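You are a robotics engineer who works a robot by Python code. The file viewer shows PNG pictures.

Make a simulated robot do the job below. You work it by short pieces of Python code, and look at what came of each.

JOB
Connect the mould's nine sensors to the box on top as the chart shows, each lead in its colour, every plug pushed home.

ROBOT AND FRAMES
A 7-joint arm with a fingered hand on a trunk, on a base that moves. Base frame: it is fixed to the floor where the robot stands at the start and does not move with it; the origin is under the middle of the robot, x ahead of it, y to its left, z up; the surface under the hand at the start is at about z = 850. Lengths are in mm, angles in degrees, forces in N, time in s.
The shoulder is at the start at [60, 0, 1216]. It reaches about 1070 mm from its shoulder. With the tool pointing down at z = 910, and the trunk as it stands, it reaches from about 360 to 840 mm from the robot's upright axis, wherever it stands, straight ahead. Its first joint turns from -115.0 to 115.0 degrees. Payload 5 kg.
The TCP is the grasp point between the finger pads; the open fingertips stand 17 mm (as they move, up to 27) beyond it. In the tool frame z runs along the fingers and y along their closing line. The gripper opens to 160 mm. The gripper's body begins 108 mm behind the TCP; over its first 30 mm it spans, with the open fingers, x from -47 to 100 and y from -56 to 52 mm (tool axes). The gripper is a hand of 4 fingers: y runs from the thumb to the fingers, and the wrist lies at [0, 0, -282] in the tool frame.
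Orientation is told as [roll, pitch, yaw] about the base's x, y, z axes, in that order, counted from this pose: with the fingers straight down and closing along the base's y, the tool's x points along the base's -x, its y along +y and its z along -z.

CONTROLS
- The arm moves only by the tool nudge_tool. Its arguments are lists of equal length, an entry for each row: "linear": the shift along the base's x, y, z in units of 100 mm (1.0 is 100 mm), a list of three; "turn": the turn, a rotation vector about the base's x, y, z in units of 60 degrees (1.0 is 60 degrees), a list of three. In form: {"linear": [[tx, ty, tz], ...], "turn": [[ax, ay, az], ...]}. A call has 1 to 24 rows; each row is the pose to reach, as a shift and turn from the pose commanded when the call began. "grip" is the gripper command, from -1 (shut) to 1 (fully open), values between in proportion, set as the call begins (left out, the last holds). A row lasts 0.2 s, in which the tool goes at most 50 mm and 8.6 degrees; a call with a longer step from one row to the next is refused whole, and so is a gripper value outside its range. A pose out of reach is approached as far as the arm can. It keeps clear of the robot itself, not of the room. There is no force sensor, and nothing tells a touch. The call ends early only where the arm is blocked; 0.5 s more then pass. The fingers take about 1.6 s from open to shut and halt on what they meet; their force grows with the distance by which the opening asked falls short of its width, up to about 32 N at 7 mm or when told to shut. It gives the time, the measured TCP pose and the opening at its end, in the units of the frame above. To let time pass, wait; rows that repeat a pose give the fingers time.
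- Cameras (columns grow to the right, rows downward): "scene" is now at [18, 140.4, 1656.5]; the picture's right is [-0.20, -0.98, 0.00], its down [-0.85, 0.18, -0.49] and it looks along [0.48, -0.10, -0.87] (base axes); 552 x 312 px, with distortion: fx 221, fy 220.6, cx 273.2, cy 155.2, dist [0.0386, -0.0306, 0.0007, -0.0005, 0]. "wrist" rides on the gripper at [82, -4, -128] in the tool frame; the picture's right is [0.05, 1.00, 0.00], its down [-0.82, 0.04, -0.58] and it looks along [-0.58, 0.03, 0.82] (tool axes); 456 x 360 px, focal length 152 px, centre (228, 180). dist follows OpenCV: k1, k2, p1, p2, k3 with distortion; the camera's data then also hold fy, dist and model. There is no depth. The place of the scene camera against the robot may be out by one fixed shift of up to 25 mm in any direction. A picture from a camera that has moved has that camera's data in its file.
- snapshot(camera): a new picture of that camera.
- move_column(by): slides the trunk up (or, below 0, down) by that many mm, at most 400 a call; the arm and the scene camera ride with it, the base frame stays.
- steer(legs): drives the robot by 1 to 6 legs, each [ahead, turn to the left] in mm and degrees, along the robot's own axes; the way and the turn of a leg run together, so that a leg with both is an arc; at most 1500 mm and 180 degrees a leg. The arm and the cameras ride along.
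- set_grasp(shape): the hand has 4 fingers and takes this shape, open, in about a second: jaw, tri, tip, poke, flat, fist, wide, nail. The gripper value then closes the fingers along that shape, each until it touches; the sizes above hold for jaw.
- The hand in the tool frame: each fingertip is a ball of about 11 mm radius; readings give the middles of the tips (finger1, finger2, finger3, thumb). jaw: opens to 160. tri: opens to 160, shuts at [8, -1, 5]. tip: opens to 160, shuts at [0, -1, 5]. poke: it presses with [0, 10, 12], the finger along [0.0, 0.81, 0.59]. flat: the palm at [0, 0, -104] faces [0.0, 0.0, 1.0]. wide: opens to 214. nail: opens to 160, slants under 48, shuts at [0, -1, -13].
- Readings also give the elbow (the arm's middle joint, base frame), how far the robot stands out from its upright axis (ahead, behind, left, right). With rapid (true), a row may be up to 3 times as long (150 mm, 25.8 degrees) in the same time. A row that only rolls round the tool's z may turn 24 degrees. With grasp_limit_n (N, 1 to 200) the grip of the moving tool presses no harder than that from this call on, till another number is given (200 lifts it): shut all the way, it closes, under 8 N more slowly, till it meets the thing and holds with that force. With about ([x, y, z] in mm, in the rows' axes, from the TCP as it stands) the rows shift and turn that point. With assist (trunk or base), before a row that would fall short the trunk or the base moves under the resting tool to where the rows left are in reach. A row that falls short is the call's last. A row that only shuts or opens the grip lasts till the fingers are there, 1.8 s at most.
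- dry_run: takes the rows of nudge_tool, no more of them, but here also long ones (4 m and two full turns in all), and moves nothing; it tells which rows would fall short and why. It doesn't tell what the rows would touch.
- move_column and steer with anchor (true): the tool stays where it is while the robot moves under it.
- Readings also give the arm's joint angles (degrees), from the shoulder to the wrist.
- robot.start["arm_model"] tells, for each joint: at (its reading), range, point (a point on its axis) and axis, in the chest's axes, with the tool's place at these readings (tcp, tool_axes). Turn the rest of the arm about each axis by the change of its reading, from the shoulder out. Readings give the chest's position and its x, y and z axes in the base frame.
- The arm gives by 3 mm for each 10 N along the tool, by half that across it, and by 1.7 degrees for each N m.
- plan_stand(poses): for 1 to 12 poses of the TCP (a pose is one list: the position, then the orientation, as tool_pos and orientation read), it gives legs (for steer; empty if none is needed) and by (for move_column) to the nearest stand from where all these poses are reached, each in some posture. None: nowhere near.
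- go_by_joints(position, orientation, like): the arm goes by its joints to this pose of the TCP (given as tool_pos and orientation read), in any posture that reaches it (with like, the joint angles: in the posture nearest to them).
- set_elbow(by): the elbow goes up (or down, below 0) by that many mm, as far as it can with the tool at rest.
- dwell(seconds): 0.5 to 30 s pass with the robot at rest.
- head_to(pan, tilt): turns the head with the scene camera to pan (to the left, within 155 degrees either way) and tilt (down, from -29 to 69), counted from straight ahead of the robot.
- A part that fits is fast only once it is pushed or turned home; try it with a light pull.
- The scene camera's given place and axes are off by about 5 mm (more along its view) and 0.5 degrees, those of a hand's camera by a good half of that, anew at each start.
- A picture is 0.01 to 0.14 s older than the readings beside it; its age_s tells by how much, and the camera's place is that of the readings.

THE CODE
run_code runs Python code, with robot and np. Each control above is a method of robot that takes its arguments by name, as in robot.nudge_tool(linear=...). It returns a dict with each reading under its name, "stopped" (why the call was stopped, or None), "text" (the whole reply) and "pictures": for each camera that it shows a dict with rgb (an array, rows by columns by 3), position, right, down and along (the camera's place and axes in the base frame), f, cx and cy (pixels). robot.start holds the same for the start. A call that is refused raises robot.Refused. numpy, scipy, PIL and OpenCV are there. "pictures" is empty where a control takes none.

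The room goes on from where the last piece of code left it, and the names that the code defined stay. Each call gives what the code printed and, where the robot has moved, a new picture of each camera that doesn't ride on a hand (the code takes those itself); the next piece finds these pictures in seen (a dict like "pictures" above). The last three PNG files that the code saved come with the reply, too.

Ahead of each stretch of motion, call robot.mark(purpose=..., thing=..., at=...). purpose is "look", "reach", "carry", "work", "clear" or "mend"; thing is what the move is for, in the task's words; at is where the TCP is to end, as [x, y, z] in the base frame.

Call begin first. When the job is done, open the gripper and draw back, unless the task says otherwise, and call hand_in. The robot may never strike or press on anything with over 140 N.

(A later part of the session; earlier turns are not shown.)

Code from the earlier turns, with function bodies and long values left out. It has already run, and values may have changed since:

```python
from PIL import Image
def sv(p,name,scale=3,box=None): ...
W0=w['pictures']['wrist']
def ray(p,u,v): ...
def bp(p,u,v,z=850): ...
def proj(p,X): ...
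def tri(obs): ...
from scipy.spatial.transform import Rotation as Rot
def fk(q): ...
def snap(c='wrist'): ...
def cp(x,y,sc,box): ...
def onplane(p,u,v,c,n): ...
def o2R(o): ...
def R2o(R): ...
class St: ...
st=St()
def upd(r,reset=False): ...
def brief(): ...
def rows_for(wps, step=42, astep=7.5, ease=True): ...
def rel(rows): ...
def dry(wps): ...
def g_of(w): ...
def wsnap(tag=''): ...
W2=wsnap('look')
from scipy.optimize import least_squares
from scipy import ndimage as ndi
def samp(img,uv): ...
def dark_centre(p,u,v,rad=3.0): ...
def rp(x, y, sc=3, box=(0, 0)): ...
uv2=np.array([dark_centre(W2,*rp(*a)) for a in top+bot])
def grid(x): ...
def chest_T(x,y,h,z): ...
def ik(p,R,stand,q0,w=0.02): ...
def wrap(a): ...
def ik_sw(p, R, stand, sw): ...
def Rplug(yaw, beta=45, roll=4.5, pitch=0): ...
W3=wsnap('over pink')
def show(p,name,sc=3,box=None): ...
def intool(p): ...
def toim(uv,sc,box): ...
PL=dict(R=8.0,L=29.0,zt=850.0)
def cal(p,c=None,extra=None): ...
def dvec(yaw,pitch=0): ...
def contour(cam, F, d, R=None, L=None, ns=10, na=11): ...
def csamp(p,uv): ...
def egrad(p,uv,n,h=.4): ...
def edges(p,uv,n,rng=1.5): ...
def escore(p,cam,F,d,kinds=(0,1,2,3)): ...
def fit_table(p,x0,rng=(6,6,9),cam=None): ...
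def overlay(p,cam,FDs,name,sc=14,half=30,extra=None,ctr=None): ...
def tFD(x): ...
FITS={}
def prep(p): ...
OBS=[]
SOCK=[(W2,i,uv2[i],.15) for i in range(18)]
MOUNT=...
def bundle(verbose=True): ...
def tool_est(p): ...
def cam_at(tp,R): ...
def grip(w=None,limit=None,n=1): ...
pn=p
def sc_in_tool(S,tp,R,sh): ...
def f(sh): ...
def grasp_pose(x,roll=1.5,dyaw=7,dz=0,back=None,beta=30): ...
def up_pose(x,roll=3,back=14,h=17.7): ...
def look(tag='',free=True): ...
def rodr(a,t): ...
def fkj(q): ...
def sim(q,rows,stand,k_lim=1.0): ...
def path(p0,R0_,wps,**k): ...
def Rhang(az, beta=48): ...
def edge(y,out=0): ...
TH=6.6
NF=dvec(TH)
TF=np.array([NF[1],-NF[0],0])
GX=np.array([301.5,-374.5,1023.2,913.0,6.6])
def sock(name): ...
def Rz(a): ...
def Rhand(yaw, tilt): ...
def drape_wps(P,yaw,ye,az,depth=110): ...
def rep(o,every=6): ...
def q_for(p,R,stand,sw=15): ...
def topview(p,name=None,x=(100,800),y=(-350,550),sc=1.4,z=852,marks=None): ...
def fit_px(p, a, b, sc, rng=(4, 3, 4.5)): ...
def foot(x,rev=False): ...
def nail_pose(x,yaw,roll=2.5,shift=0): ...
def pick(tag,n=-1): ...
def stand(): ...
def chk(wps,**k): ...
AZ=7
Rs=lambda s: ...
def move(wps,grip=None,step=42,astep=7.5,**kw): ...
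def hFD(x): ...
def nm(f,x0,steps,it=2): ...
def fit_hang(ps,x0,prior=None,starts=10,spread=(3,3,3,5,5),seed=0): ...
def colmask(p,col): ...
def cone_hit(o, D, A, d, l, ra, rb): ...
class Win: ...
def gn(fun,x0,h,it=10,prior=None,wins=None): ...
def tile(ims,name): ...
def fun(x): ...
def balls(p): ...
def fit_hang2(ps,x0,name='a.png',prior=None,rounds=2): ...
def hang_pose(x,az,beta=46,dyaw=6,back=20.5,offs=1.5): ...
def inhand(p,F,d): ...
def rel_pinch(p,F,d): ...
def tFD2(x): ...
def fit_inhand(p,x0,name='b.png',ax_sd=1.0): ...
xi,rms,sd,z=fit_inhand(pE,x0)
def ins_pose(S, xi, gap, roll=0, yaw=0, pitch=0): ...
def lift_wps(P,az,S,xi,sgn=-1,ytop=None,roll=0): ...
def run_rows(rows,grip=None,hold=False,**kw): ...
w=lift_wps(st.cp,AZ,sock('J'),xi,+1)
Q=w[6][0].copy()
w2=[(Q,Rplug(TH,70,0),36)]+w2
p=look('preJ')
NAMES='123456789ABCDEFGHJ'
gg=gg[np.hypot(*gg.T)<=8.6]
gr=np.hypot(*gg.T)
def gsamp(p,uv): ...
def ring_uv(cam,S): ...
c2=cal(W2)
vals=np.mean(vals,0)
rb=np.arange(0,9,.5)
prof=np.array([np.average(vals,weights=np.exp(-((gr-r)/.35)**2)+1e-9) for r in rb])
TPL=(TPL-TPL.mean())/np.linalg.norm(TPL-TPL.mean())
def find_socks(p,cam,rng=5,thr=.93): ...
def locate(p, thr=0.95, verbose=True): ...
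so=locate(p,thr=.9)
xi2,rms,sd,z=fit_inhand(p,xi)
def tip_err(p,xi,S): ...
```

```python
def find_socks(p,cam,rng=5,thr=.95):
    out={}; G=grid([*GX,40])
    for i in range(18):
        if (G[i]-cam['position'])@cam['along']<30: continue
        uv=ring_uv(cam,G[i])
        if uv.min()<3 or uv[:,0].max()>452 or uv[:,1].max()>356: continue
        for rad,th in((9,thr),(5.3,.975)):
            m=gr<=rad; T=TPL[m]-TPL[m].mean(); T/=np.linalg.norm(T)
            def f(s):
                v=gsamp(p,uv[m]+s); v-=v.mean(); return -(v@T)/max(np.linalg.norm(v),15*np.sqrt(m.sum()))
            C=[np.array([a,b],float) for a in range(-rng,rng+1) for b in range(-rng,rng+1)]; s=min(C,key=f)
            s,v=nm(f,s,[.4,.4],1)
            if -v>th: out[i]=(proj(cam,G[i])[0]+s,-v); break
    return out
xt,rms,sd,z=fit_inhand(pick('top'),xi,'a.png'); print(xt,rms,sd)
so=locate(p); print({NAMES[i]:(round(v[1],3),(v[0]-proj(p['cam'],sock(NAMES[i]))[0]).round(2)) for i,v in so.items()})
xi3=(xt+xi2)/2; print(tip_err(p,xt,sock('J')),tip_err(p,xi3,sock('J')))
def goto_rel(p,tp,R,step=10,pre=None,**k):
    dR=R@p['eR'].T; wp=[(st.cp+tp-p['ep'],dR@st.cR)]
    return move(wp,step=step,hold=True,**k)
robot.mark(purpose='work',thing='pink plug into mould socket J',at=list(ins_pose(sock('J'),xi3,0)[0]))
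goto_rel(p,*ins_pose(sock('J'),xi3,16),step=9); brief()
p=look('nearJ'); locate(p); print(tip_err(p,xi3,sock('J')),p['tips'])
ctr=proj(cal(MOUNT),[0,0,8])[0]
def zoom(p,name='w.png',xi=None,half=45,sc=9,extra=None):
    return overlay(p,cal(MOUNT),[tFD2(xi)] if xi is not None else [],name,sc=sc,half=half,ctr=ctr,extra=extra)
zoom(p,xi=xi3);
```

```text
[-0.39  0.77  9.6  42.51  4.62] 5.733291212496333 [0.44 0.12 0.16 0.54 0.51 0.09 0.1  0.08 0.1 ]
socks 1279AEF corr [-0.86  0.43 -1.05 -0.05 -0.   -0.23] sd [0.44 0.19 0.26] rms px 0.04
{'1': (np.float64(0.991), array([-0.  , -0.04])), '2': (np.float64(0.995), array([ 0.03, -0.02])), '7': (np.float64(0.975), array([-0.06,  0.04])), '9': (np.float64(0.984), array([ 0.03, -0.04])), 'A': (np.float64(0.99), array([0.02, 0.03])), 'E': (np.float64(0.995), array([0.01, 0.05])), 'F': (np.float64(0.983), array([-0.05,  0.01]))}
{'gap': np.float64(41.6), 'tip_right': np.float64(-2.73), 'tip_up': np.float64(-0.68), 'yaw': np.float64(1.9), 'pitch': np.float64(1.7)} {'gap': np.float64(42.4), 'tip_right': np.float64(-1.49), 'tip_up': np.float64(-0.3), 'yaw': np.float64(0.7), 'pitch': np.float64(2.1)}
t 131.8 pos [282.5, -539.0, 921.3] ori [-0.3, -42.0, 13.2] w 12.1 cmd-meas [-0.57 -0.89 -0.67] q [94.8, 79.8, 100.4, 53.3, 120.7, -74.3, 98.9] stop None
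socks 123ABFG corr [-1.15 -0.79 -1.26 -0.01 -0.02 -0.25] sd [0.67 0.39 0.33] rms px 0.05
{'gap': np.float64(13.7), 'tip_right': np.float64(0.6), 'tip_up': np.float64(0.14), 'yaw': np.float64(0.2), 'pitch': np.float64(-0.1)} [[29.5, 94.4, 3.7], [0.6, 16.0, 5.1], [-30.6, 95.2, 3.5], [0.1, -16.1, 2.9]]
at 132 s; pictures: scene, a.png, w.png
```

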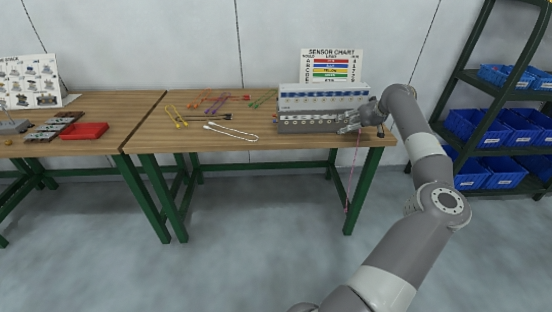

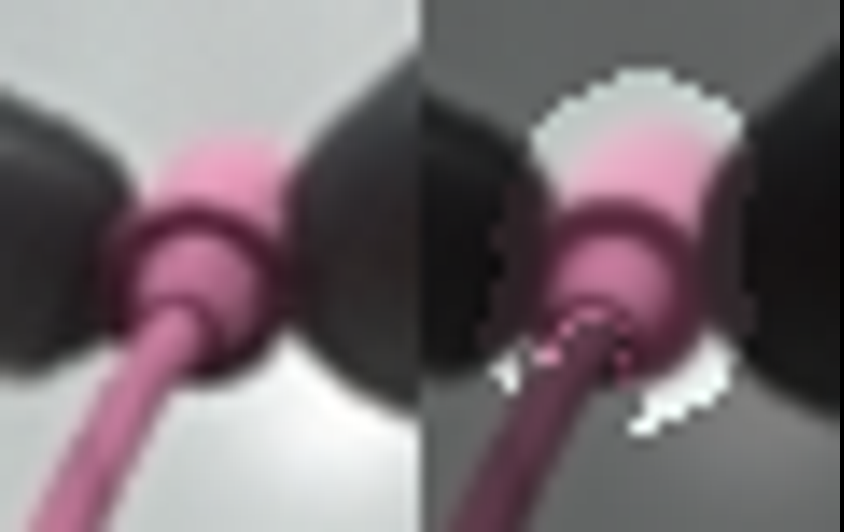

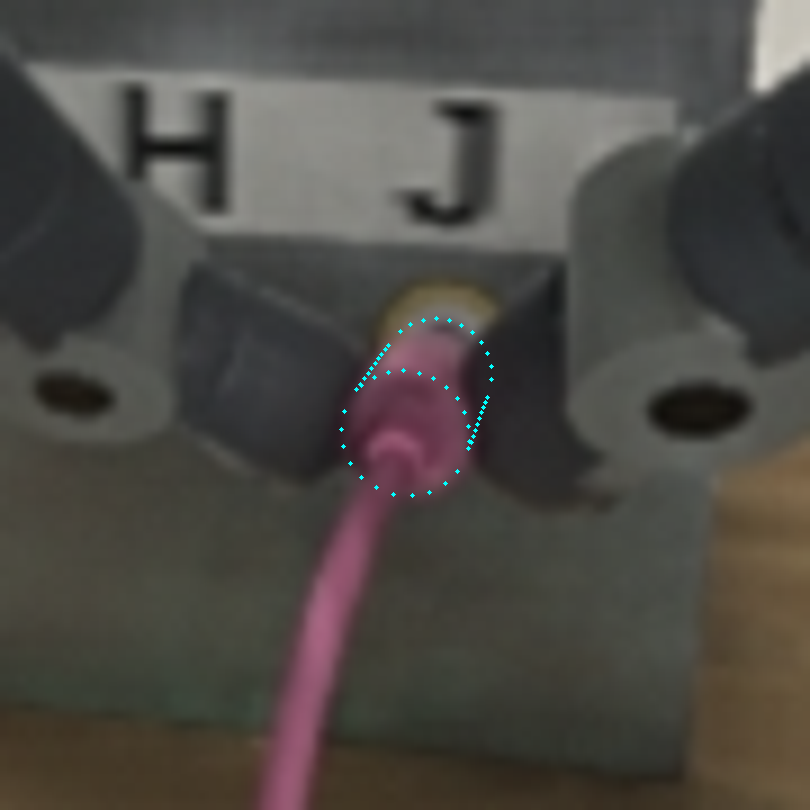

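```python
def chroma(p):
    im=p['rgb'].astype(float); cr=im@np.array([.5,-.419,-.081]); q=dict(p); q['rgb']=np.repeat(np.clip(cr*5+30,0,255)[...,None],3,2).astype(np.uint8); return q
ps=[pick('held'),pick('top'),pick('preJ'),pick('nearJ')]
Image.fromarray(np.vstack([np.hstack([zoom(q,None,xi,half=14,sc=14) for q in ps]),np.hstack([zoom(chroma(q),None,xi,half=14,sc=14) for q in ps])])).save('a.png')
```

```text
at 132 s; pictures: a.png
```

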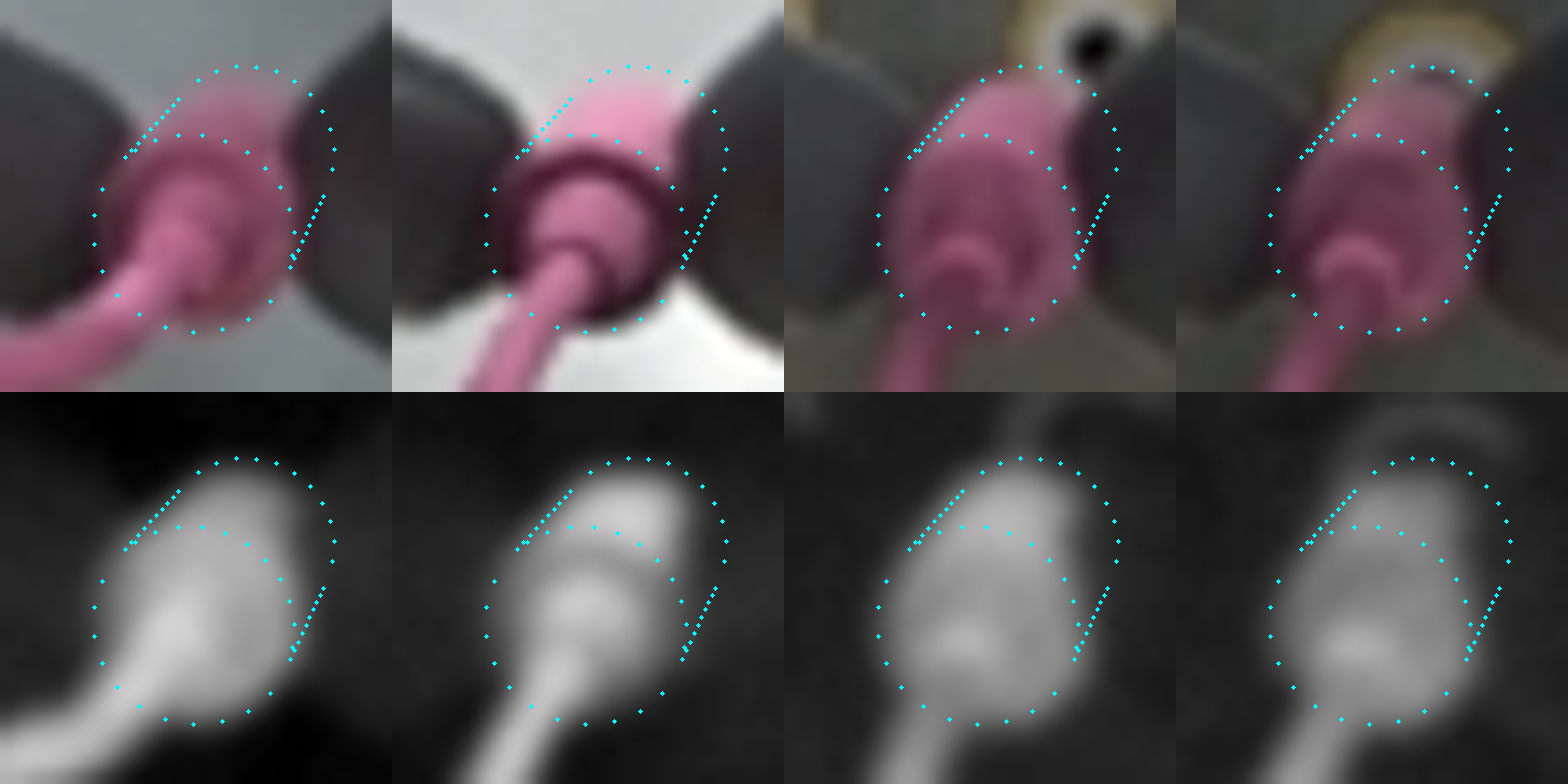

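```python
xi4=xi3.copy(); F,d=tFD2(xi3); u=np.cross(d,[0,1,0]); u/=np.linalg.norm(u); print(u)
xi4=(xi+xi3)/2; xi4[:3]-=u*np.sign(u@[-.7,0,-.7])*.6
e=tip_err(p,xi4,sock('J')); print(e)
def push(dn,right=0,up=0,step=4,**k):
    return move([(st.cp+dn*NF+right*TF+[0,0,up],st.cR)],step=step,hold=True,**k)
def status(S,xi,tag='ins'):
    p=look(tag); locate(p); e=tip_err(p,xi,S); lag=st.cp-p['ep']; print({k:float(v) for k,v in e.items()},'cmd-ep n,t,z',np.round([lag@NF,lag@TF,lag[2]],1),'w',st.r['width'],p['tips'],'dR',np.degrees(Rot.from_matrix(p['eR']@st.cR.T).as_rotvec()).round(2)); return p
p=status(sock('J'),xi4)
push(0,-e['tip_right'],-e['tip_up']); push(7.5,step=3); p=status(sock('J'),xi4); zoom(p,xi=xi4);
```

```text
[-0.67  0.   -0.74]
{'gap': np.float64(14.2), 'tip_right': np.float64(0.89), 'tip_up': np.float64(-0.77), 'yaw': np.float64(-0.3), 'pitch': np.float64(-1.1)}
socks 123ABFG corr [-1.15 -1.07 -1.28  0.   -0.04 -0.28] sd [0.68 0.39 0.34] rms px 0.05
{'gap': 14.2, 'tip_right': 1.18, 'tip_up': -0.78, 'yaw': -0.3, 'pitch': -1.0} cmd-ep n,t,z [1.  0.1 0.8] w 12.1 [[29.5, 94.4, 3.7], [0.6, 16.0, 5.1], [-30.6, 95.2, 3.5], [0.1, -16.1, 2.9]] dR [-0.3  -0.07 -0.11]
socks 23ABFG corr [-0.9   0.13 -0.78  0.03 -0.01 -0.26] sd [0.68 0.39 0.32] rms px 0.03
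{'gap': 7.1, 'tip_right': -1.18, 'tip_up': 0.73, 'yaw': -0.3, 'pitch': -1.0} cmd-ep n,t,z [1.5 1.6 0.1] w 12.1 [[29.5, 94.4, 3.7], [0.6, 16.0, 5.1], [-30.6, 95.2, 3.5], [0.1, -16.1, 2.9]] dR [-0.3  -0.05 -0.09]
at 137 s; pictures: scene, w.png
```

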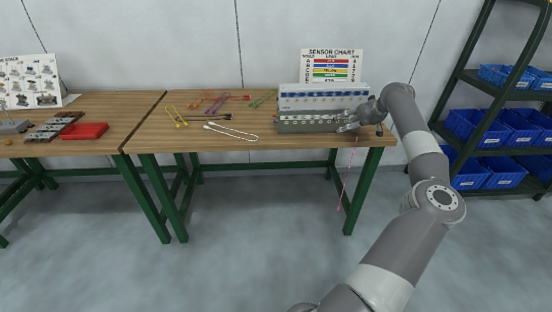

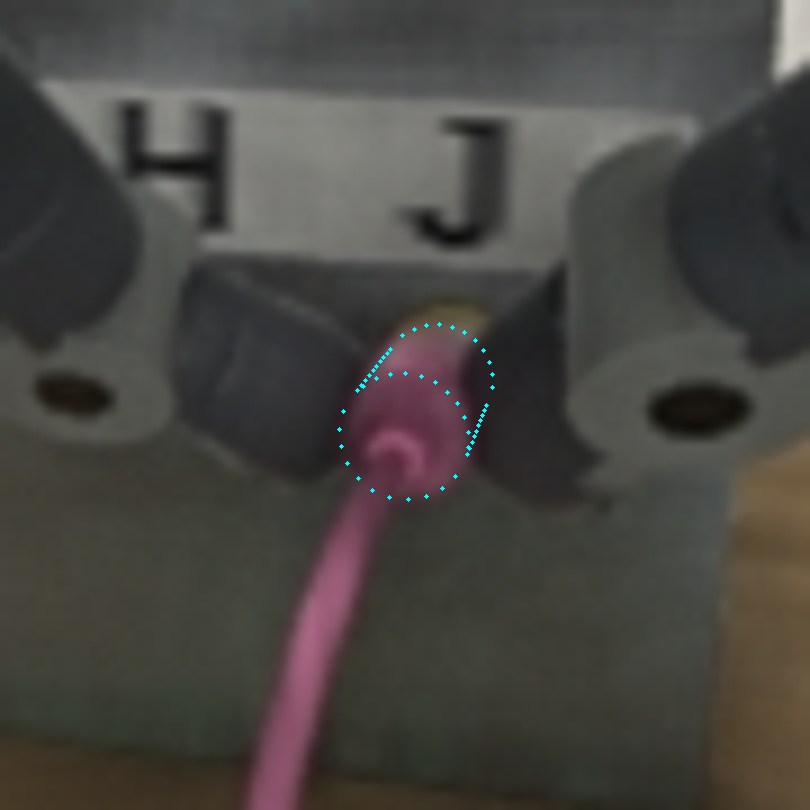

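```python
push(6,.6,-.3,step=3); p=status(sock('J'),xi4); i1=zoom(p,None,xi4,half=35,sc=8)
push(4,step=2); p=status(sock('J'),xi4); i2=zoom(p,None,xi4,half=35,sc=8)
tile([i1,i2],'w.png'); show(p,'a.png',3,(60,120,300,260))
```

```text
socks 23ABCFG corr [-1.59  0.15 -1.06 -0.02  0.   -0.31] sd [0.66 0.4  0.32] rms px 0.04
{'gap': 2.7, 'tip_right': 1.03, 'tip_up': 1.53, 'yaw': -0.3, 'pitch': -1.1} cmd-ep n,t,z [ 3. -0. -1.] w 12.4 [[29.5, 94.4, 3.7], [0.6, 16.0, 5.1], [-30.6, 95.2, 3.5], [0.5, -15.7, 3.4]] dR [-0.21  0.02 -0.06]
socks 23ABCFG corr [-1.25 -0.37 -1.4   0.   -0.04 -0.27] sd [0.64 0.4  0.31] rms px 0.04
{'gap': 1.0, 'tip_right': 1.1, 'tip_up': 1.67, 'yaw': -0.2, 'pitch': -1.2} cmd-ep n,t,z [ 5.4 -0.1 -1.3] w 12.4 [[29.5, 94.4, 3.7], [0.6, 16.0, 5.1], [-30.6, 95.2, 3.5], [0.5, -15.7, 3.4]] dR [-0.31  0.14 -0.03]
at 142 s; pictures: scene, w.png, a.png
```

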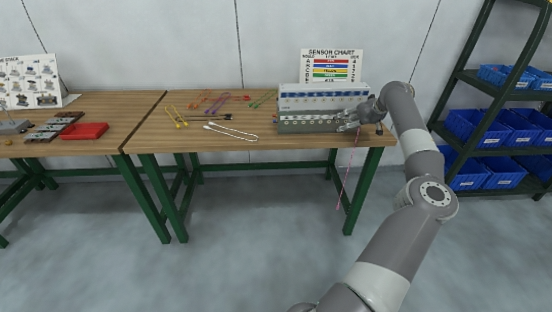

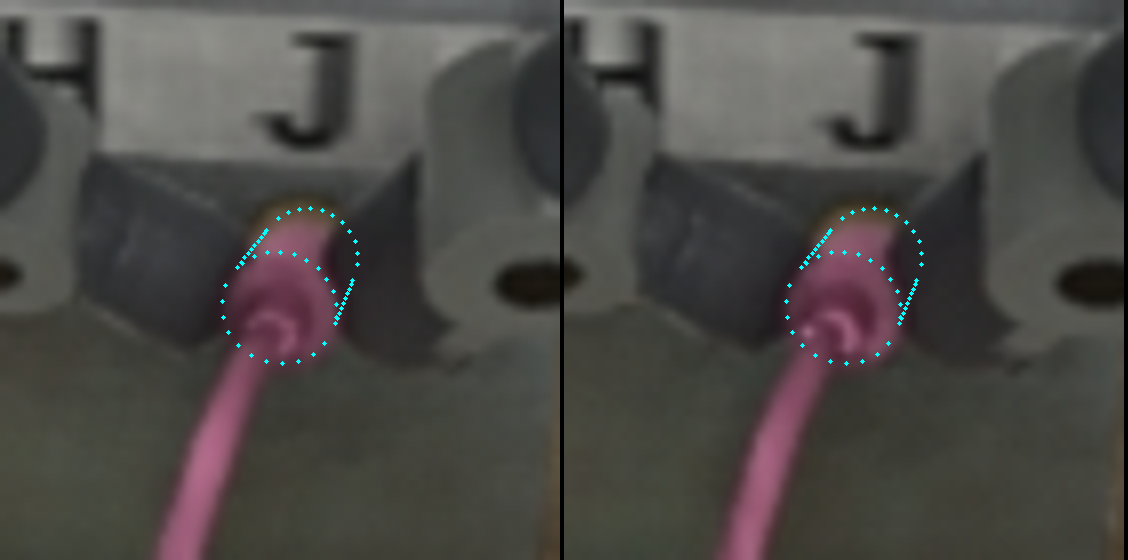

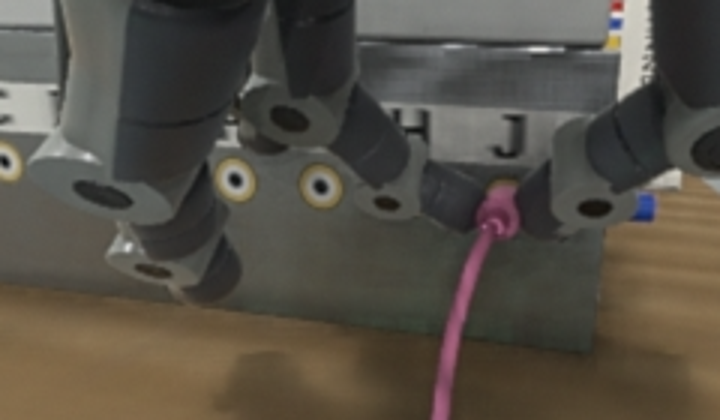

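```python
push(2.5,-.3,-.6,step=1.3); p=status(sock('J'),xi4); i1=zoom(p,None,xi4,half=25,sc=9)
push(-6.5,step=3.5); p=status(sock('J'),xi4); i2=zoom(p,None,xi4,half=25,sc=9)
push(-3,step=1.5); p=status(sock('J'),xi4); i3=zoom(p,None,xi4,half=25,sc=9)
tile([i1,i2,i3],'w.png')
```

```text
socks 23ABCFG corr [-1.48 -0.06 -0.91  0.02 -0.07 -0.29] sd [0.62 0.39 0.3 ] rms px 0.03
{'gap': -1.1, 'tip_right': 0.8, 'tip_up': 0.91, 'yaw': -0.2, 'pitch': -1.1} cmd-ep n,t,z [ 5.8 -0.2 -1. ] w 12.4 [[29.5, 94.4, 3.7], [0.6, 16.0, 5.1], [-30.6, 95.2, 3.5], [0.5, -15.7, 3.4]] dR [-0.28  0.03  0.04]
socks 23ABCFG corr [-0.93  0.18 -1.35 -0.01 -0.   -0.22] sd [0.6  0.38 0.29] rms px 0.03
{'gap': -0.4, 'tip_right': -0.02, 'tip_up': -0.3, 'yaw': -0.3, 'pitch': -0.8} cmd-ep n,t,z [0.  0.7 0.4] w 12.4 [[29.5, 94.4, 3.7], [0.6, 16.0, 5.1], [-30.6, 95.2, 3.5], [0.5, -15.7, 3.4]] dR [-0.23 -0.23 -0.12]
socks 23ABCFG corr [-0.85  1.02 -1.23  0.05  0.01 -0.26] sd [0.63 0.39 0.3 ] rms px 0.03
{'gap': 1.3, 'tip_right': -0.56, 'tip_up': -1.09, 'yaw': -0.5, 'pitch': -0.8} cmd-ep n,t,z [-1.3  1.4  1.2] w 12.6 [[29.5, 94.4, 3.7], [0.6, 16.0, 5.1], [-30.6, 95.2, 3.5], [0.5, -15.7, 3.4]] dR [-0.24 -0.31 -0.29]
at 144 s; pictures: scene, w.png
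```

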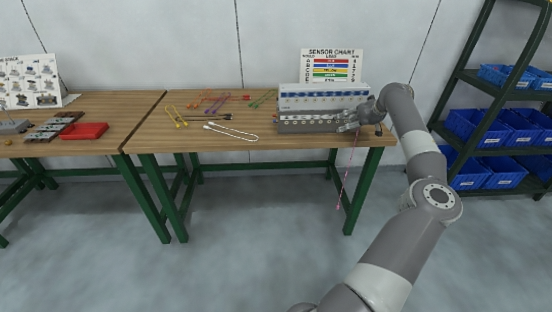

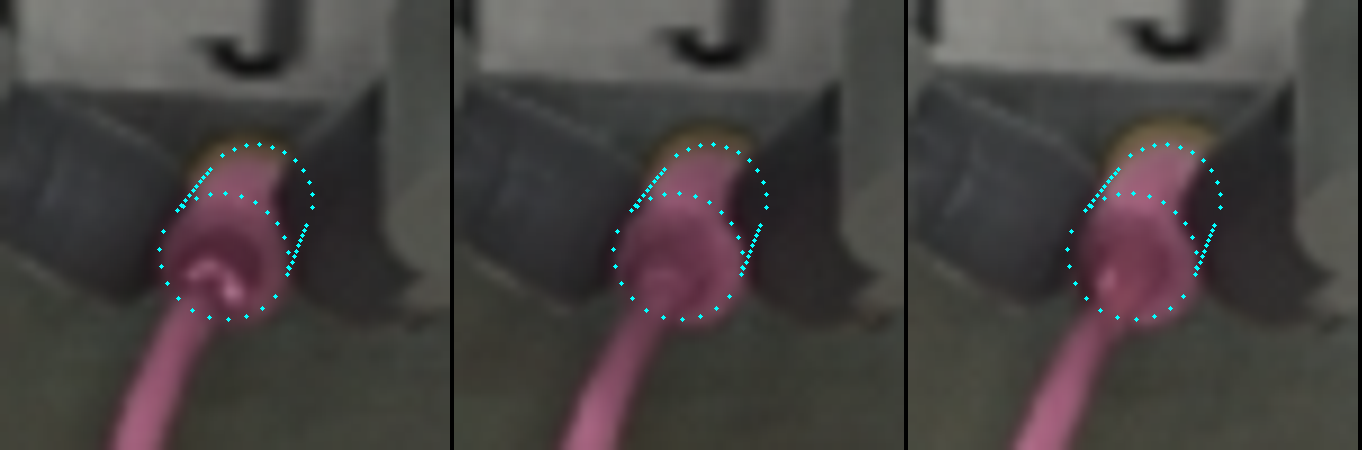

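```python
robot.mark(purpose='clear',thing='pink plug in mould socket J',at=list(st.cp-40*NF+[0,0,75]))
push(2.6,-.8,-.6,step=3)
grip(28,limit=200); brief(); p0=look('released'); locate(p0); print(p0['tips'])
move([(st.cp-8*NF+[0,0,25],st.cR),(st.cp-22*NF+[0,0,80],st.cR)],step=20); brief()
p=look('checkJ'); locate(p); show(p,'w.png',3)
def check_plug(ps,name,out='a.png',g0=1.0):
    S=sock(name)
    def FD(z): return S-z[0]*NF+z[1]*TF+[0,0,z[2]],dvec(TH+z[3],z[4])
    z=np.array([g0,0,0,0,0.]); Ws=[Win(q,q['cam'],*FD(z),ss=3,pad=3) for q in ps]
    z,rms,sd=gn(lambda z:np.concatenate([w.res(*FD(z)).ravel() for w in Ws]),z,[.4,.3,.3,1.2,1.2],it=6,prior=(np.zeros(5),np.array([10,.3,.15,2,1.])))
    print(name,'gap,right,up,yaw,pitch',z,'rms',round(rms,1))
    return z,[overlay(q,q['cam'],[(S,NF)],None,sc=14,half=22) for q in ps]
z,ims=check_plug([p],'J'); tile(ims,'a.png')
```

```text
t 145.9 pos [293.6, -537.8, 919.9] ori [-0.4, -41.9, 13.2] w 27.2 cmd-meas [1.18 0.8  0.  ] q [92.2, 79.7, 99.9, 49.5, 121.0, -74.2, 97.6] stop None
socks 23ABF corr [-1.54  0.21 -0.67  0.05 -0.08 -0.28] sd [0.7  0.45 0.39] rms px 0.03
[[30.5, 123.3, -12.7], [-0.2, 24.2, 6.1], [-29.7, 123.9, -14.0], [-0.2, -26.7, 4.2]]
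t 147.7 pos [271.9, -539.7, 1000.6] ori [-0.3, -42.0, 13.1] w 27.4 cmd-meas [ 1.03  0.17 -0.7 ] q [92.4, 73.8, 103.1, 46.8, 126.3, -82.2, 100.0] stop None
socks 1289ABCDEFGH corr [-1.53  0.47 -0.3  -0.   -0.01 -0.26] sd [0.4  0.14 0.18] rms px 0.02
J gap,right,up,yaw,pitch [ 2.52 -0.07 -0.   -0.42  0.21] rms 5.2
at 148 s; pictures: scene, w.png, a.png
```

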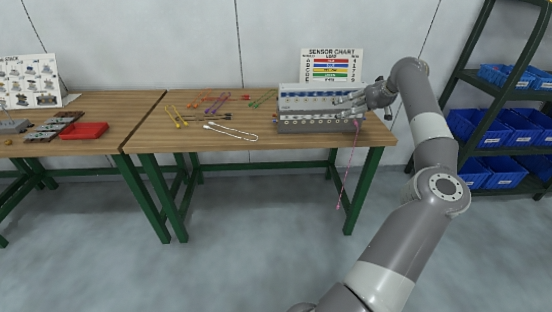

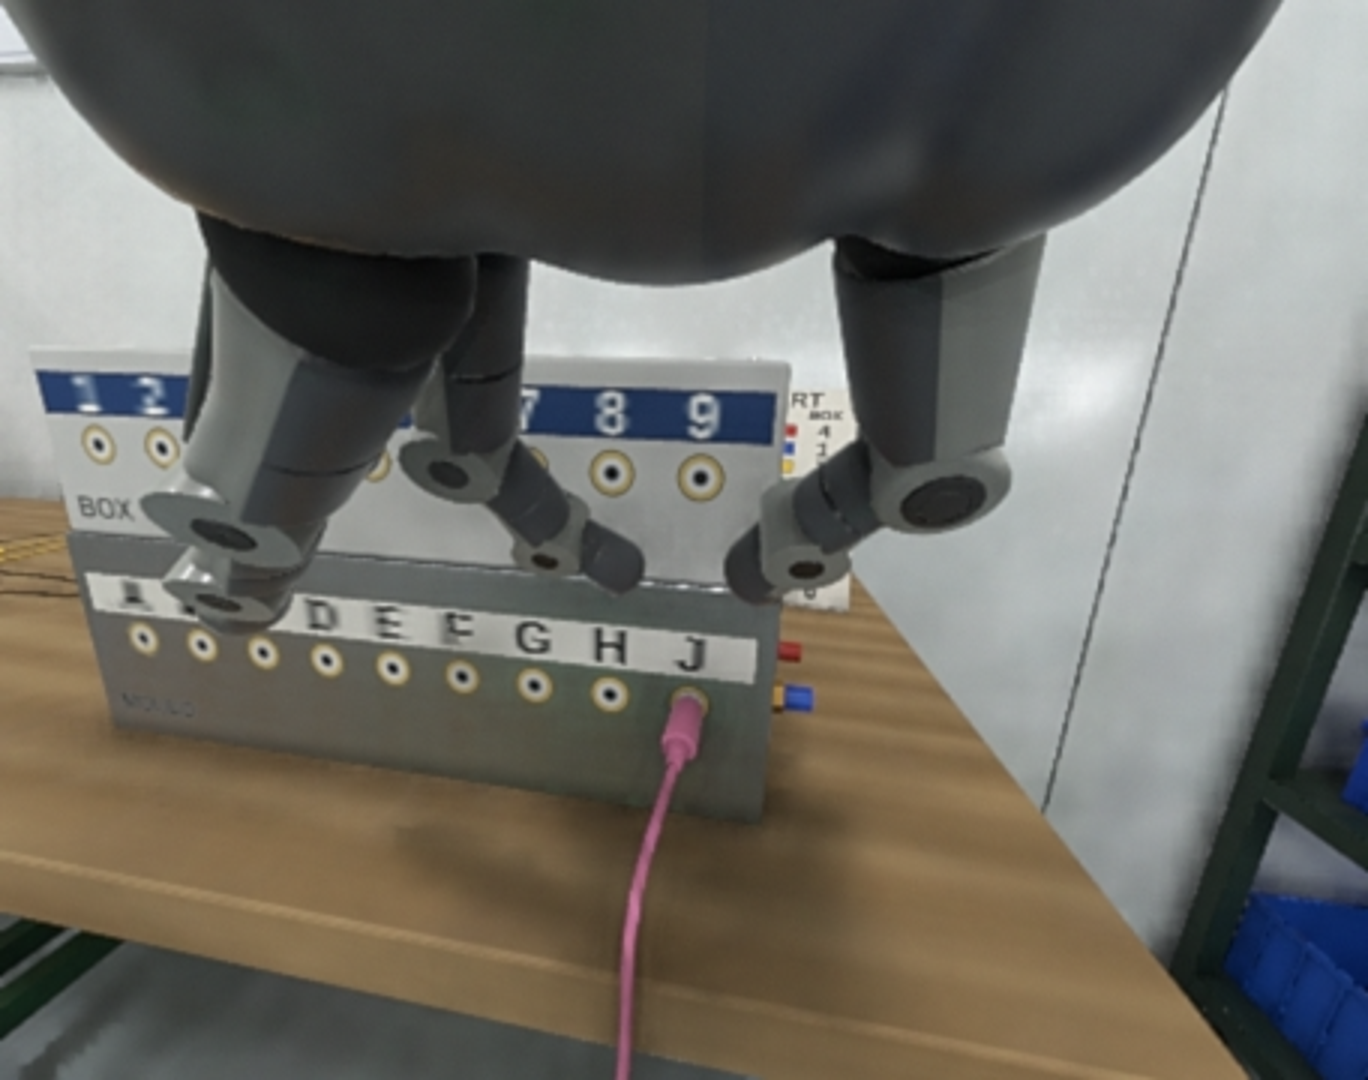

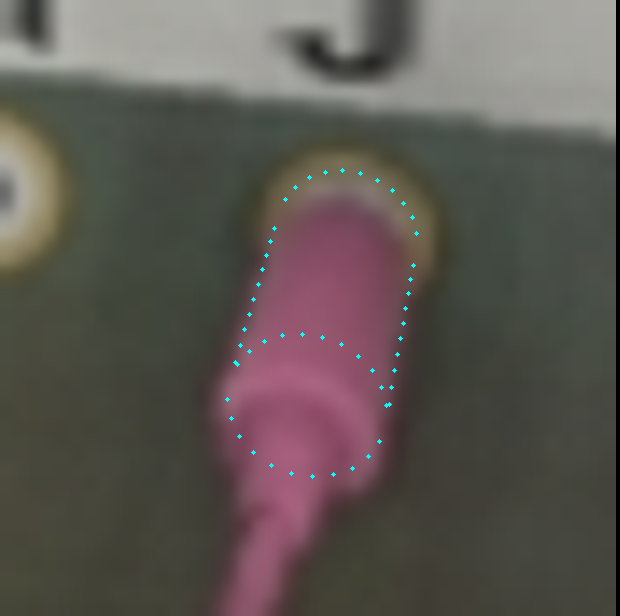

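```python
chkA=p; poseA=(st.cp.copy(),st.cR.copy())
def pinch_pose(S,back,beta=44,dyaw=0,roll=0,up=0):
    R=(Rot.from_euler('z',TH,degrees=True)*Rot.from_euler('x',roll,degrees=True)).as_matrix()@Rplug(dyaw,beta,0)
    return S-back*NF+[0,0,up]-R@np.array([0,-.7,4.5]),R
tp,R=pinch_pose(sock('J'),41.5,dyaw=2)
robot.mark(purpose='work',thing='pink plug in mould socket J',at=list(tp+3*NF))
off=st.cp-p['ep']; move([(tp+off+[0,0,20],R),(tp+off,R,10)],step=30); p=look('rear0'); locate(p); print('err',tp-p['ep'])
e=tp-p['ep']; move([(st.cp+e,st.cR)],grip=-1,grasp_limit_n=25); grip(); brief()
def st2(S):
    p=look('rear'); locate(p,verbose=False); c=p['ep']+p['eR']@np.array([0,-.7,4.5]); lag=st.cp-p['ep']
    print('pinch from face %.1f right %.1f up %.1f'%((S-c)@NF,(c-S)@TF,(c-S)[2]),'lag',np.round([lag@NF,lag@TF,lag[2]],1),'w',st.r['width'],p['tips'][1],p['tips'][3]); return p
p=st2(sock('J')); ims=[zoom(p,None,half=25,sc=7)]
for k in range(3):
    move([(st.cp+4.2*NF,st.cR)],step=2.2); p=st2(sock('J')); ims.append(zoom(p,None,half=25,sc=7))
tile(ims,'w.png')
```

```text
socks 23BEF corr [-0.73  0.33 -0.61  0.02 -0.   -0.19] sd [0.78 0.43 0.4 ] rms px 0.05
err [-0.89  0.3   0.8 ]
t 150.4 pos [277.6, -538.2, 916.0] ori [-0.3, -43.8, 8.8] w 1.1 cmd-meas [-0.86  0.24  0.31] q [98.3, 79.9, 98.9, 61.2, 115.1, -69.1, 106.7] stop None
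pinch from face 40.7 right -0.6 up -1.1 lag [0.4 0.7 1.2] w 1.1 [0.1, 10.7, 6.0] [0.3, -12.8, 3.9]
pinch from face 38.6 right 0.3 up -0.2 lag [ 2.6 -0.2  0.2] w 1.1 [0.1, 10.7, 6.0] [0.3, -12.8, 3.9]
pinch from face 36.8 right 0.2 up -0.1 lag [ 5.  -0.1  0.2] w 1.5 [0.1, 10.7, 6.0] [0.7, -11.8, 4.1]
pinch from face 36.0 right 0.2 up 0.6 lag [ 8.3 -0.1 -0.5] w 1.9 [0.1, 10.7, 6.0] [0.9, -12.3, 2.5]
at 153 s; pictures: scene, w.png
```

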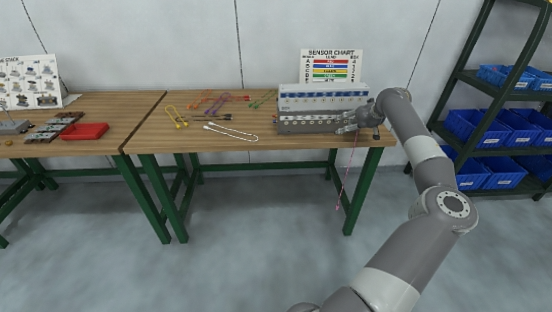

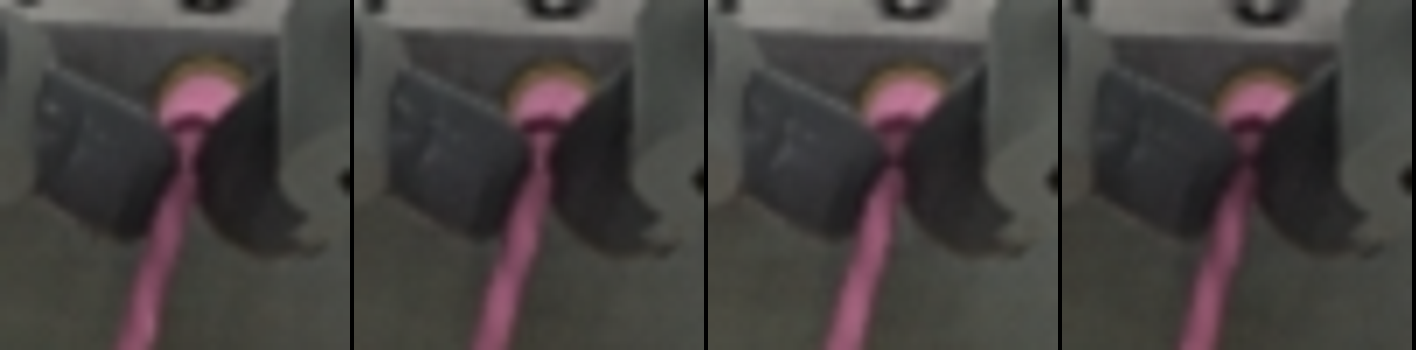

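```python
robot.mark(purpose='clear',thing='pink plug in mould socket J',at=list(poseA[0]))
move([(st.cp-9*NF,st.cR)],step=5); grip(26,limit=200)
move([(st.cp+[0,0,25],st.cR),poseA],step=25); p=look('checkJ2'); locate(p)
z,ims=check_plug([p],'J'); z0,ims0=check_plug([chkA],'J'); tile(ims0+ims,'a.png')
```

```text
socks 1289ABCDEFGH corr [-1.9   0.02 -1.21 -0.01 -0.02 -0.28] sd [0.4  0.14 0.17] rms px 0.02
J gap,right,up,yaw,pitch [ 0.66 -0.08  0.01 -0.1   0.33] rms 4.4
J gap,right,up,yaw,pitch [ 2.52 -0.07 -0.   -0.42  0.21] rms 5.2
at 156 s; pictures: scene, a.png
```

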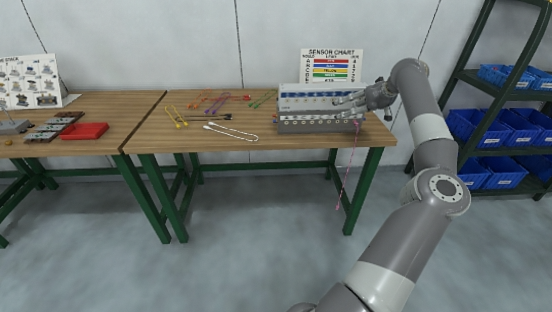

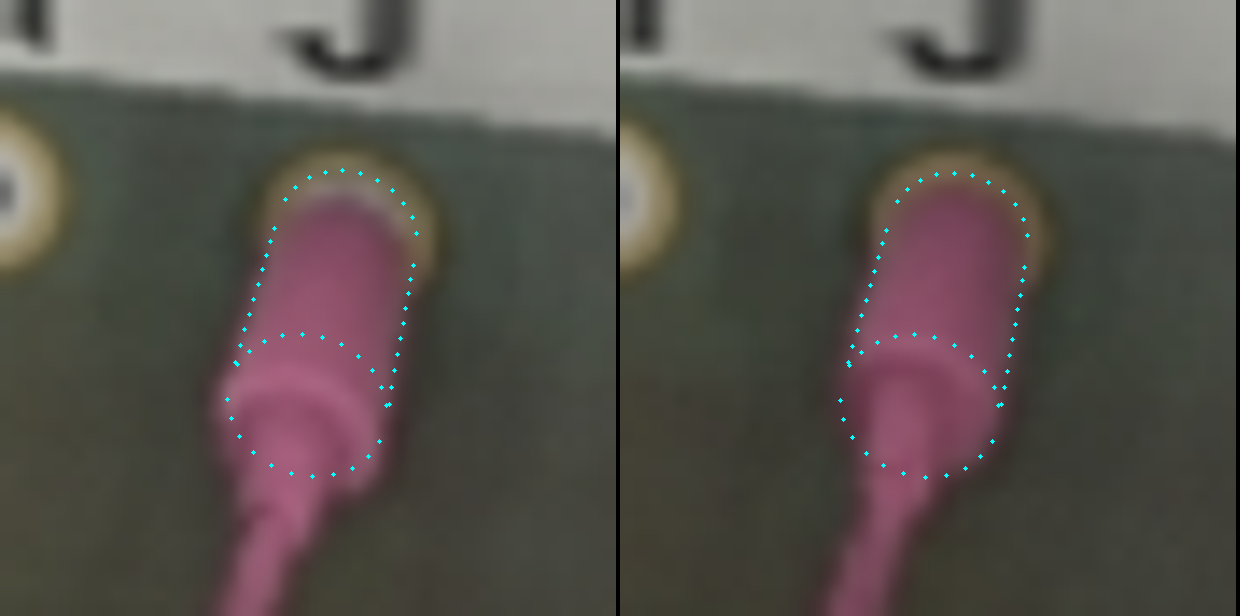

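```python
for q in [pick('preJ'),pick('checkJ'),pick('checkJ2'),pick('released'),pick('nearJ'),pick('edge')]:
    if 'socks' not in q: locate(q)
    for i,v in q['socks'].items(): SOCK.append((q,i,v[0],.12))
pt=pick('find pink'); pu=pick('turned')
for q,keys in((pt,['black1','black2','white1','white2','yel1','yel2']),(pu,['black1','black2','white1','white2','yel1','yel2'])):
    for k in keys:
        x,s=fit_table(q,FITS['W4',k][0],rng=(6,4.5,4.5),cam=q['cam']); print(k,x,round(s,1))
        if k[:5]!='white': OBS.append((q,k,proj(q['cam'],[x[0],x[1],PL['zt']+PL['R']])[0],.6))
x,names,pics=bundle(1)
```

```text
socks 15678ABF corr [ 0.07  1.44 -0.27  0.03 -0.2  -0.08] sd [0.58 0.33 0.55] rms px 0.04
black1 [402.56 100.53 -82.4 ] 3.5
black2 [442.45 106.35 -80.81] 2.6
white1 [304.35 185.67  69.14] 7.5
white2 [343.1  171.16  70.9 ] 7.7
yel1 [ 301.2   327.35 -142.52] 6.5
yel2 [ 324.8   296.99 -138.46] 6.4
black1 [401.02  98.13 -82.83] 2.9
black2 [440.24 104.31 -85.53] 3.2
white1 [303.77 183.25  69.77] 9.0
white2 [342.49 168.59  71.82] 8.8
yel1 [ 301.02  325.21 -140.29] 6.1
yel2 [ 328.75  298.57 -138.01] 5.7
cal [-0.12 -0.93 -5.54 -0.13  0.08 -0.21] +- [0.63 0.94 1.05 0.05 0.09 0.05]
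grid [ 301.31 -374.16 1024.39  914.29    6.86  849.61   -0.  ] +- [0.89 0.73 1.12 1.13 0.11 1.57 0.01] rms 0.46163118297494915
at 156 s; pictures: none, as the robot has not moved
```

```python
CAL=np.array([-0.12,-0.93,-5.5,-0.13,0.08,-0.21]); GX=np.array([301.3,-374.2,1024.4,914.3,6.86]); TH=6.86; NF=dvec(TH); TF=np.array([NF[1],-NF[0],0]); PL['zt']=849.6
T=cal(MOUNT)
for nm_,a_,xx in [('f2 DIP',(522,545),10),('f2 DIP edge',(490,535),10),('f2 DIP edge',(560,552),10),('th DIP',(853,566),12.5),('th e',(808,568),12.5),('th e',(900,562),12.5),('f2 PIP',(405,463),11),('th PIP',(993,488),13),('th nail',(745,574),7),('f2 nail',(638,566),6)]:
    print(nm_,onplane(T,*rp(*a_),np.array([xx,0,0.]),np.array([1.,0,0])))
print(pn['tips'])
topview(pick('turned'),'a.png',x=(100,820),y=(-300,600),sc=1.3); 
q=dict(W0); q['cam']=cal(W0); topview(q,'b.png',x=(200,880),y=(-330,600),sc=1.4);
q=dict(W3); q['cam']=cal(W3); topview(q,'c.png',x=(300,880),y=(-330,600),sc=1.4);
```

```text
f2 DIP [ 10.    48.54 -17.21]
f2 DIP edge [ 10.    56.83 -21.78]
f2 DIP edge [ 10.    37.5  -14.27]
th DIP [ 12.5  -50.6  -17.95]
th e [ 12.5 -38.  -15.7]
th e [ 12.5  -62.94 -21.21]
f2 PIP [ 11.    66.82 -52.24]
th PIP [ 13.   -71.01 -54.05]
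th nail [  7.   -21.02  -1.44]
f2 nail [ 6.   14.72 -1.68]
[[30.1, 121.2, -12.0], [0.0, 22.5, -12.5], [-29.5, 124.2, -14.1], [-0.2, -26.8, -14.4]]
at 156 s; pictures: a.png, b.png, c.png
```

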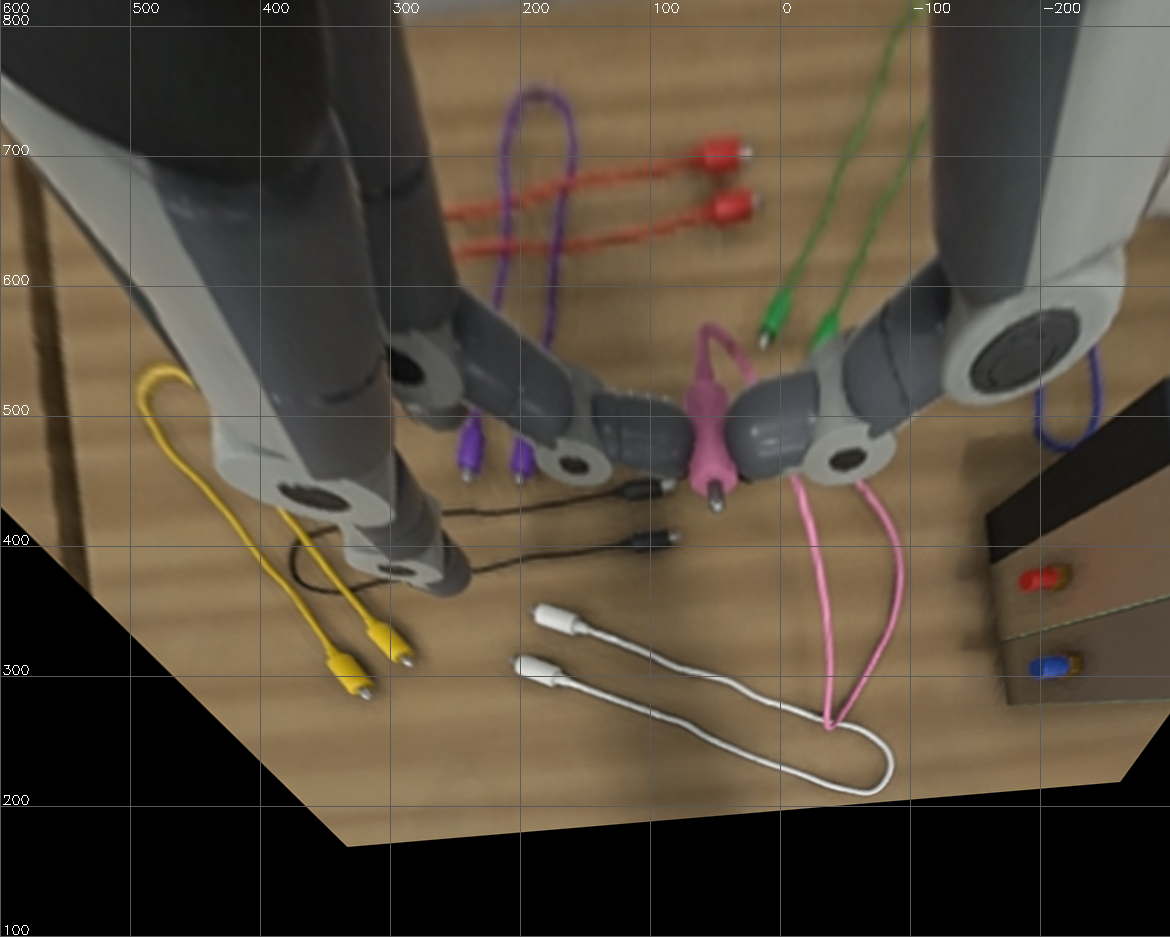

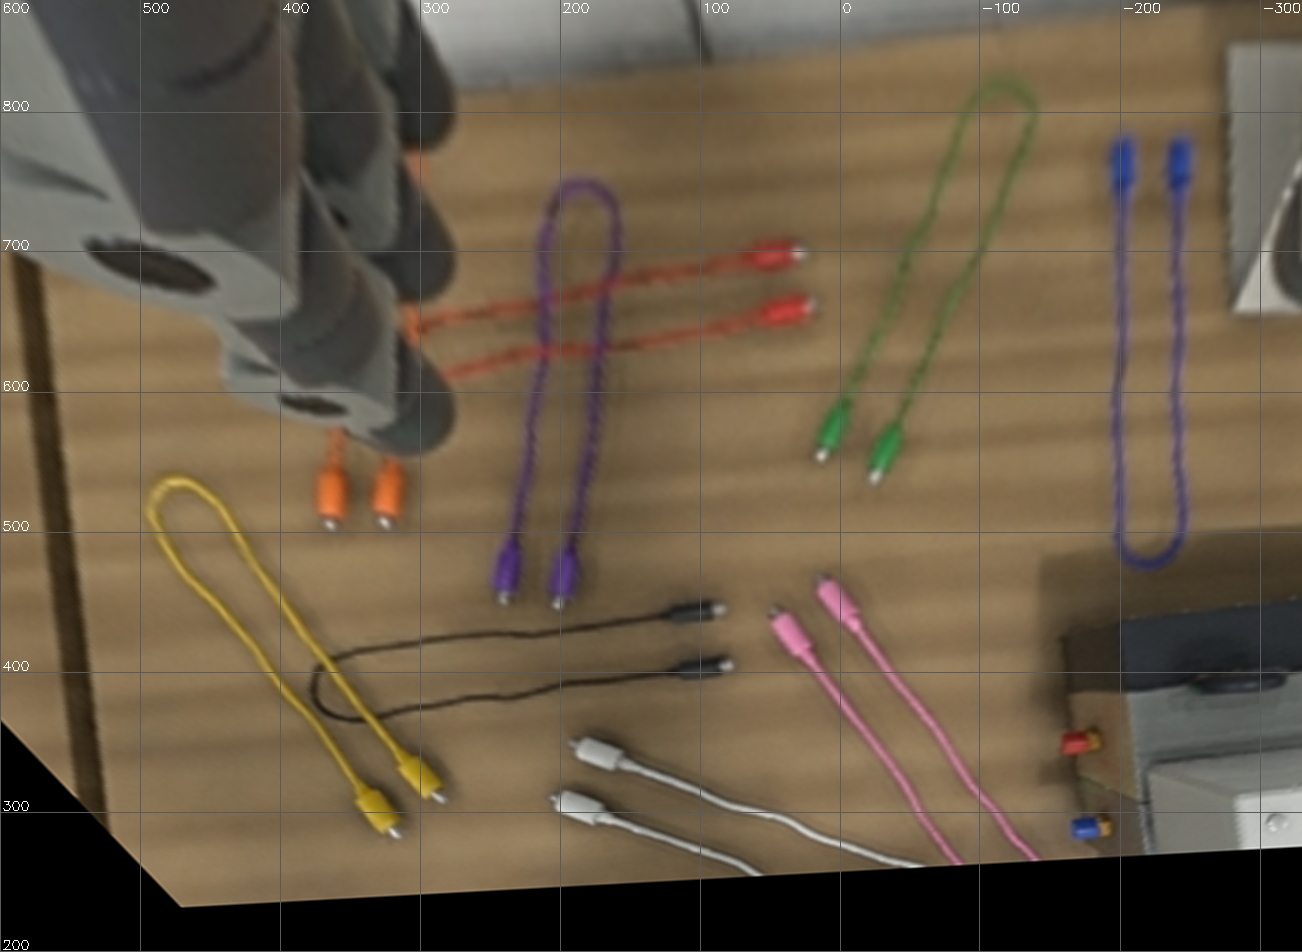

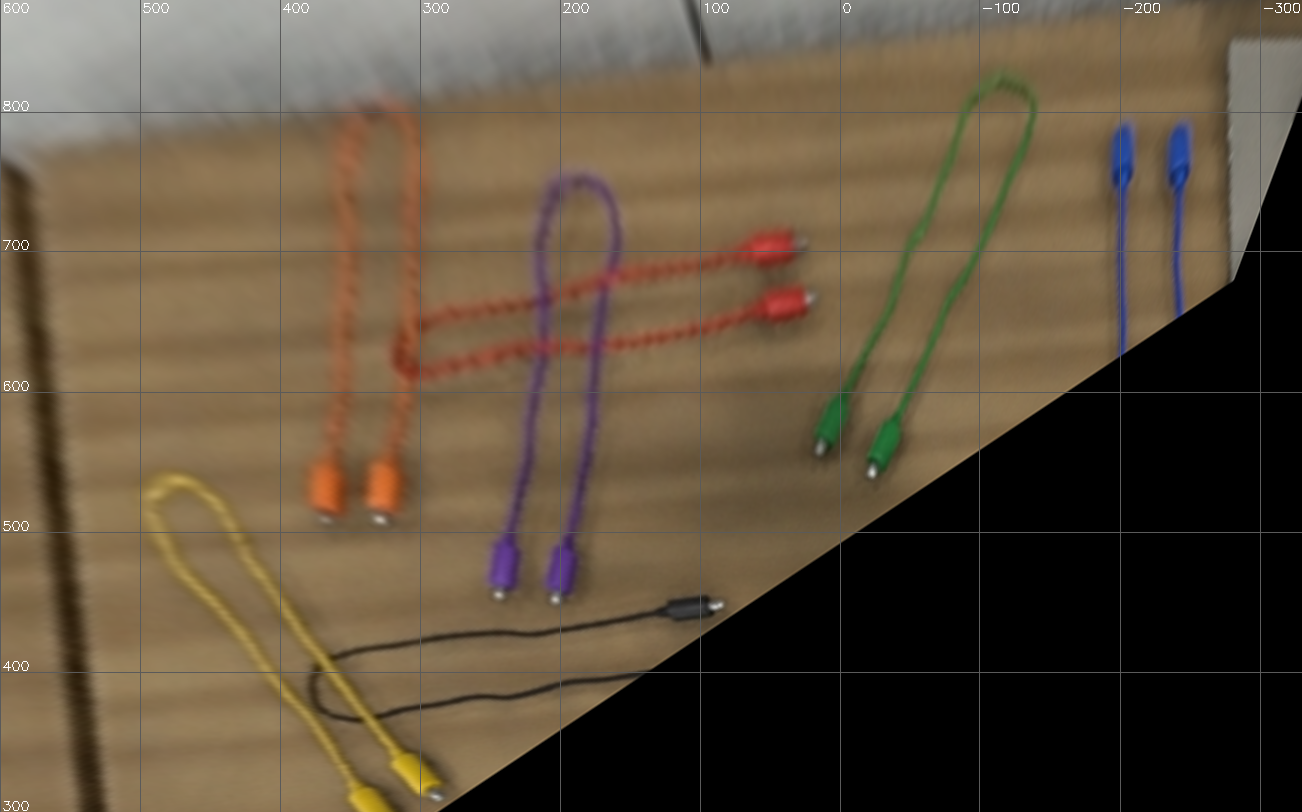

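```python
def interp_yaw(A,B,y0,y1,t0,t1,n=4,bulge=np.zeros(3)):
    A=np.array(A,float);B=np.array(B,float)
    return [(A+(B-A)*s+bulge*np.sin(np.pi*s),Rhand(y0+(y1-y0)*s,t0+(t1-t0)*s)) for s in np.linspace(0,1,n+1)[1:]]
def fwd(D): return dvec(stand()[2])*D
xb=np.array([402.3,99.5,-82.5]); D=380
pre=np.r_[xb[:2]+38*dvec(xb[2])[:2],965]-fwd(D); print(pre)
A=np.array([130,-520,1010.])
wps=[(A,Rhand(30,25))]+interp_yaw(A,pre,30,277.5,25,0,n=4,bulge=np.array([-30,0,0]))
o=chk(wps,astep=8.4); print([a_[0].round(0).tolist() for a_ in o[::6]]); print([a_[2].round(0).tolist() for a_ in o[::6]])
```

```text
[ 127.02 -194.82  965.  ]
maxerr 157  min|q6| 89  maxstep 12  q4max 59 q1 61..102 q5 130..164 q7 -84..103 end [  61.   75.  112.   51.  157. -158.  -84.]
[[95.0, 73.0, 105.0, 51.0, 130.0, -89.0, 101.0], [96.0, 72.0, 109.0, 52.0, 154.0, -125.0, 88.0], [80.0, 71.0, 109.0, 35.0, 164.0, -160.0, 69.0], [73.0, 61.0, 85.0, 37.0, 164.0, -159.0, 27.0], [69.0, 63.0, 88.0, 44.0, 164.0, -154.0, -15.0], [66.0, 67.0, 98.0, 51.0, 164.0, -150.0, -56.0]]
[[-294.0, -550.0, 1077.0], [-300.0, -549.0, 1091.0], [-239.0, -472.0, 1096.0], [-234.0, -423.0, 1139.0], [-221.0, -398.0, 1133.0], [-206.0, -388.0, 1111.0]]
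at 156 s; pictures: none, as the robot has not moved
```

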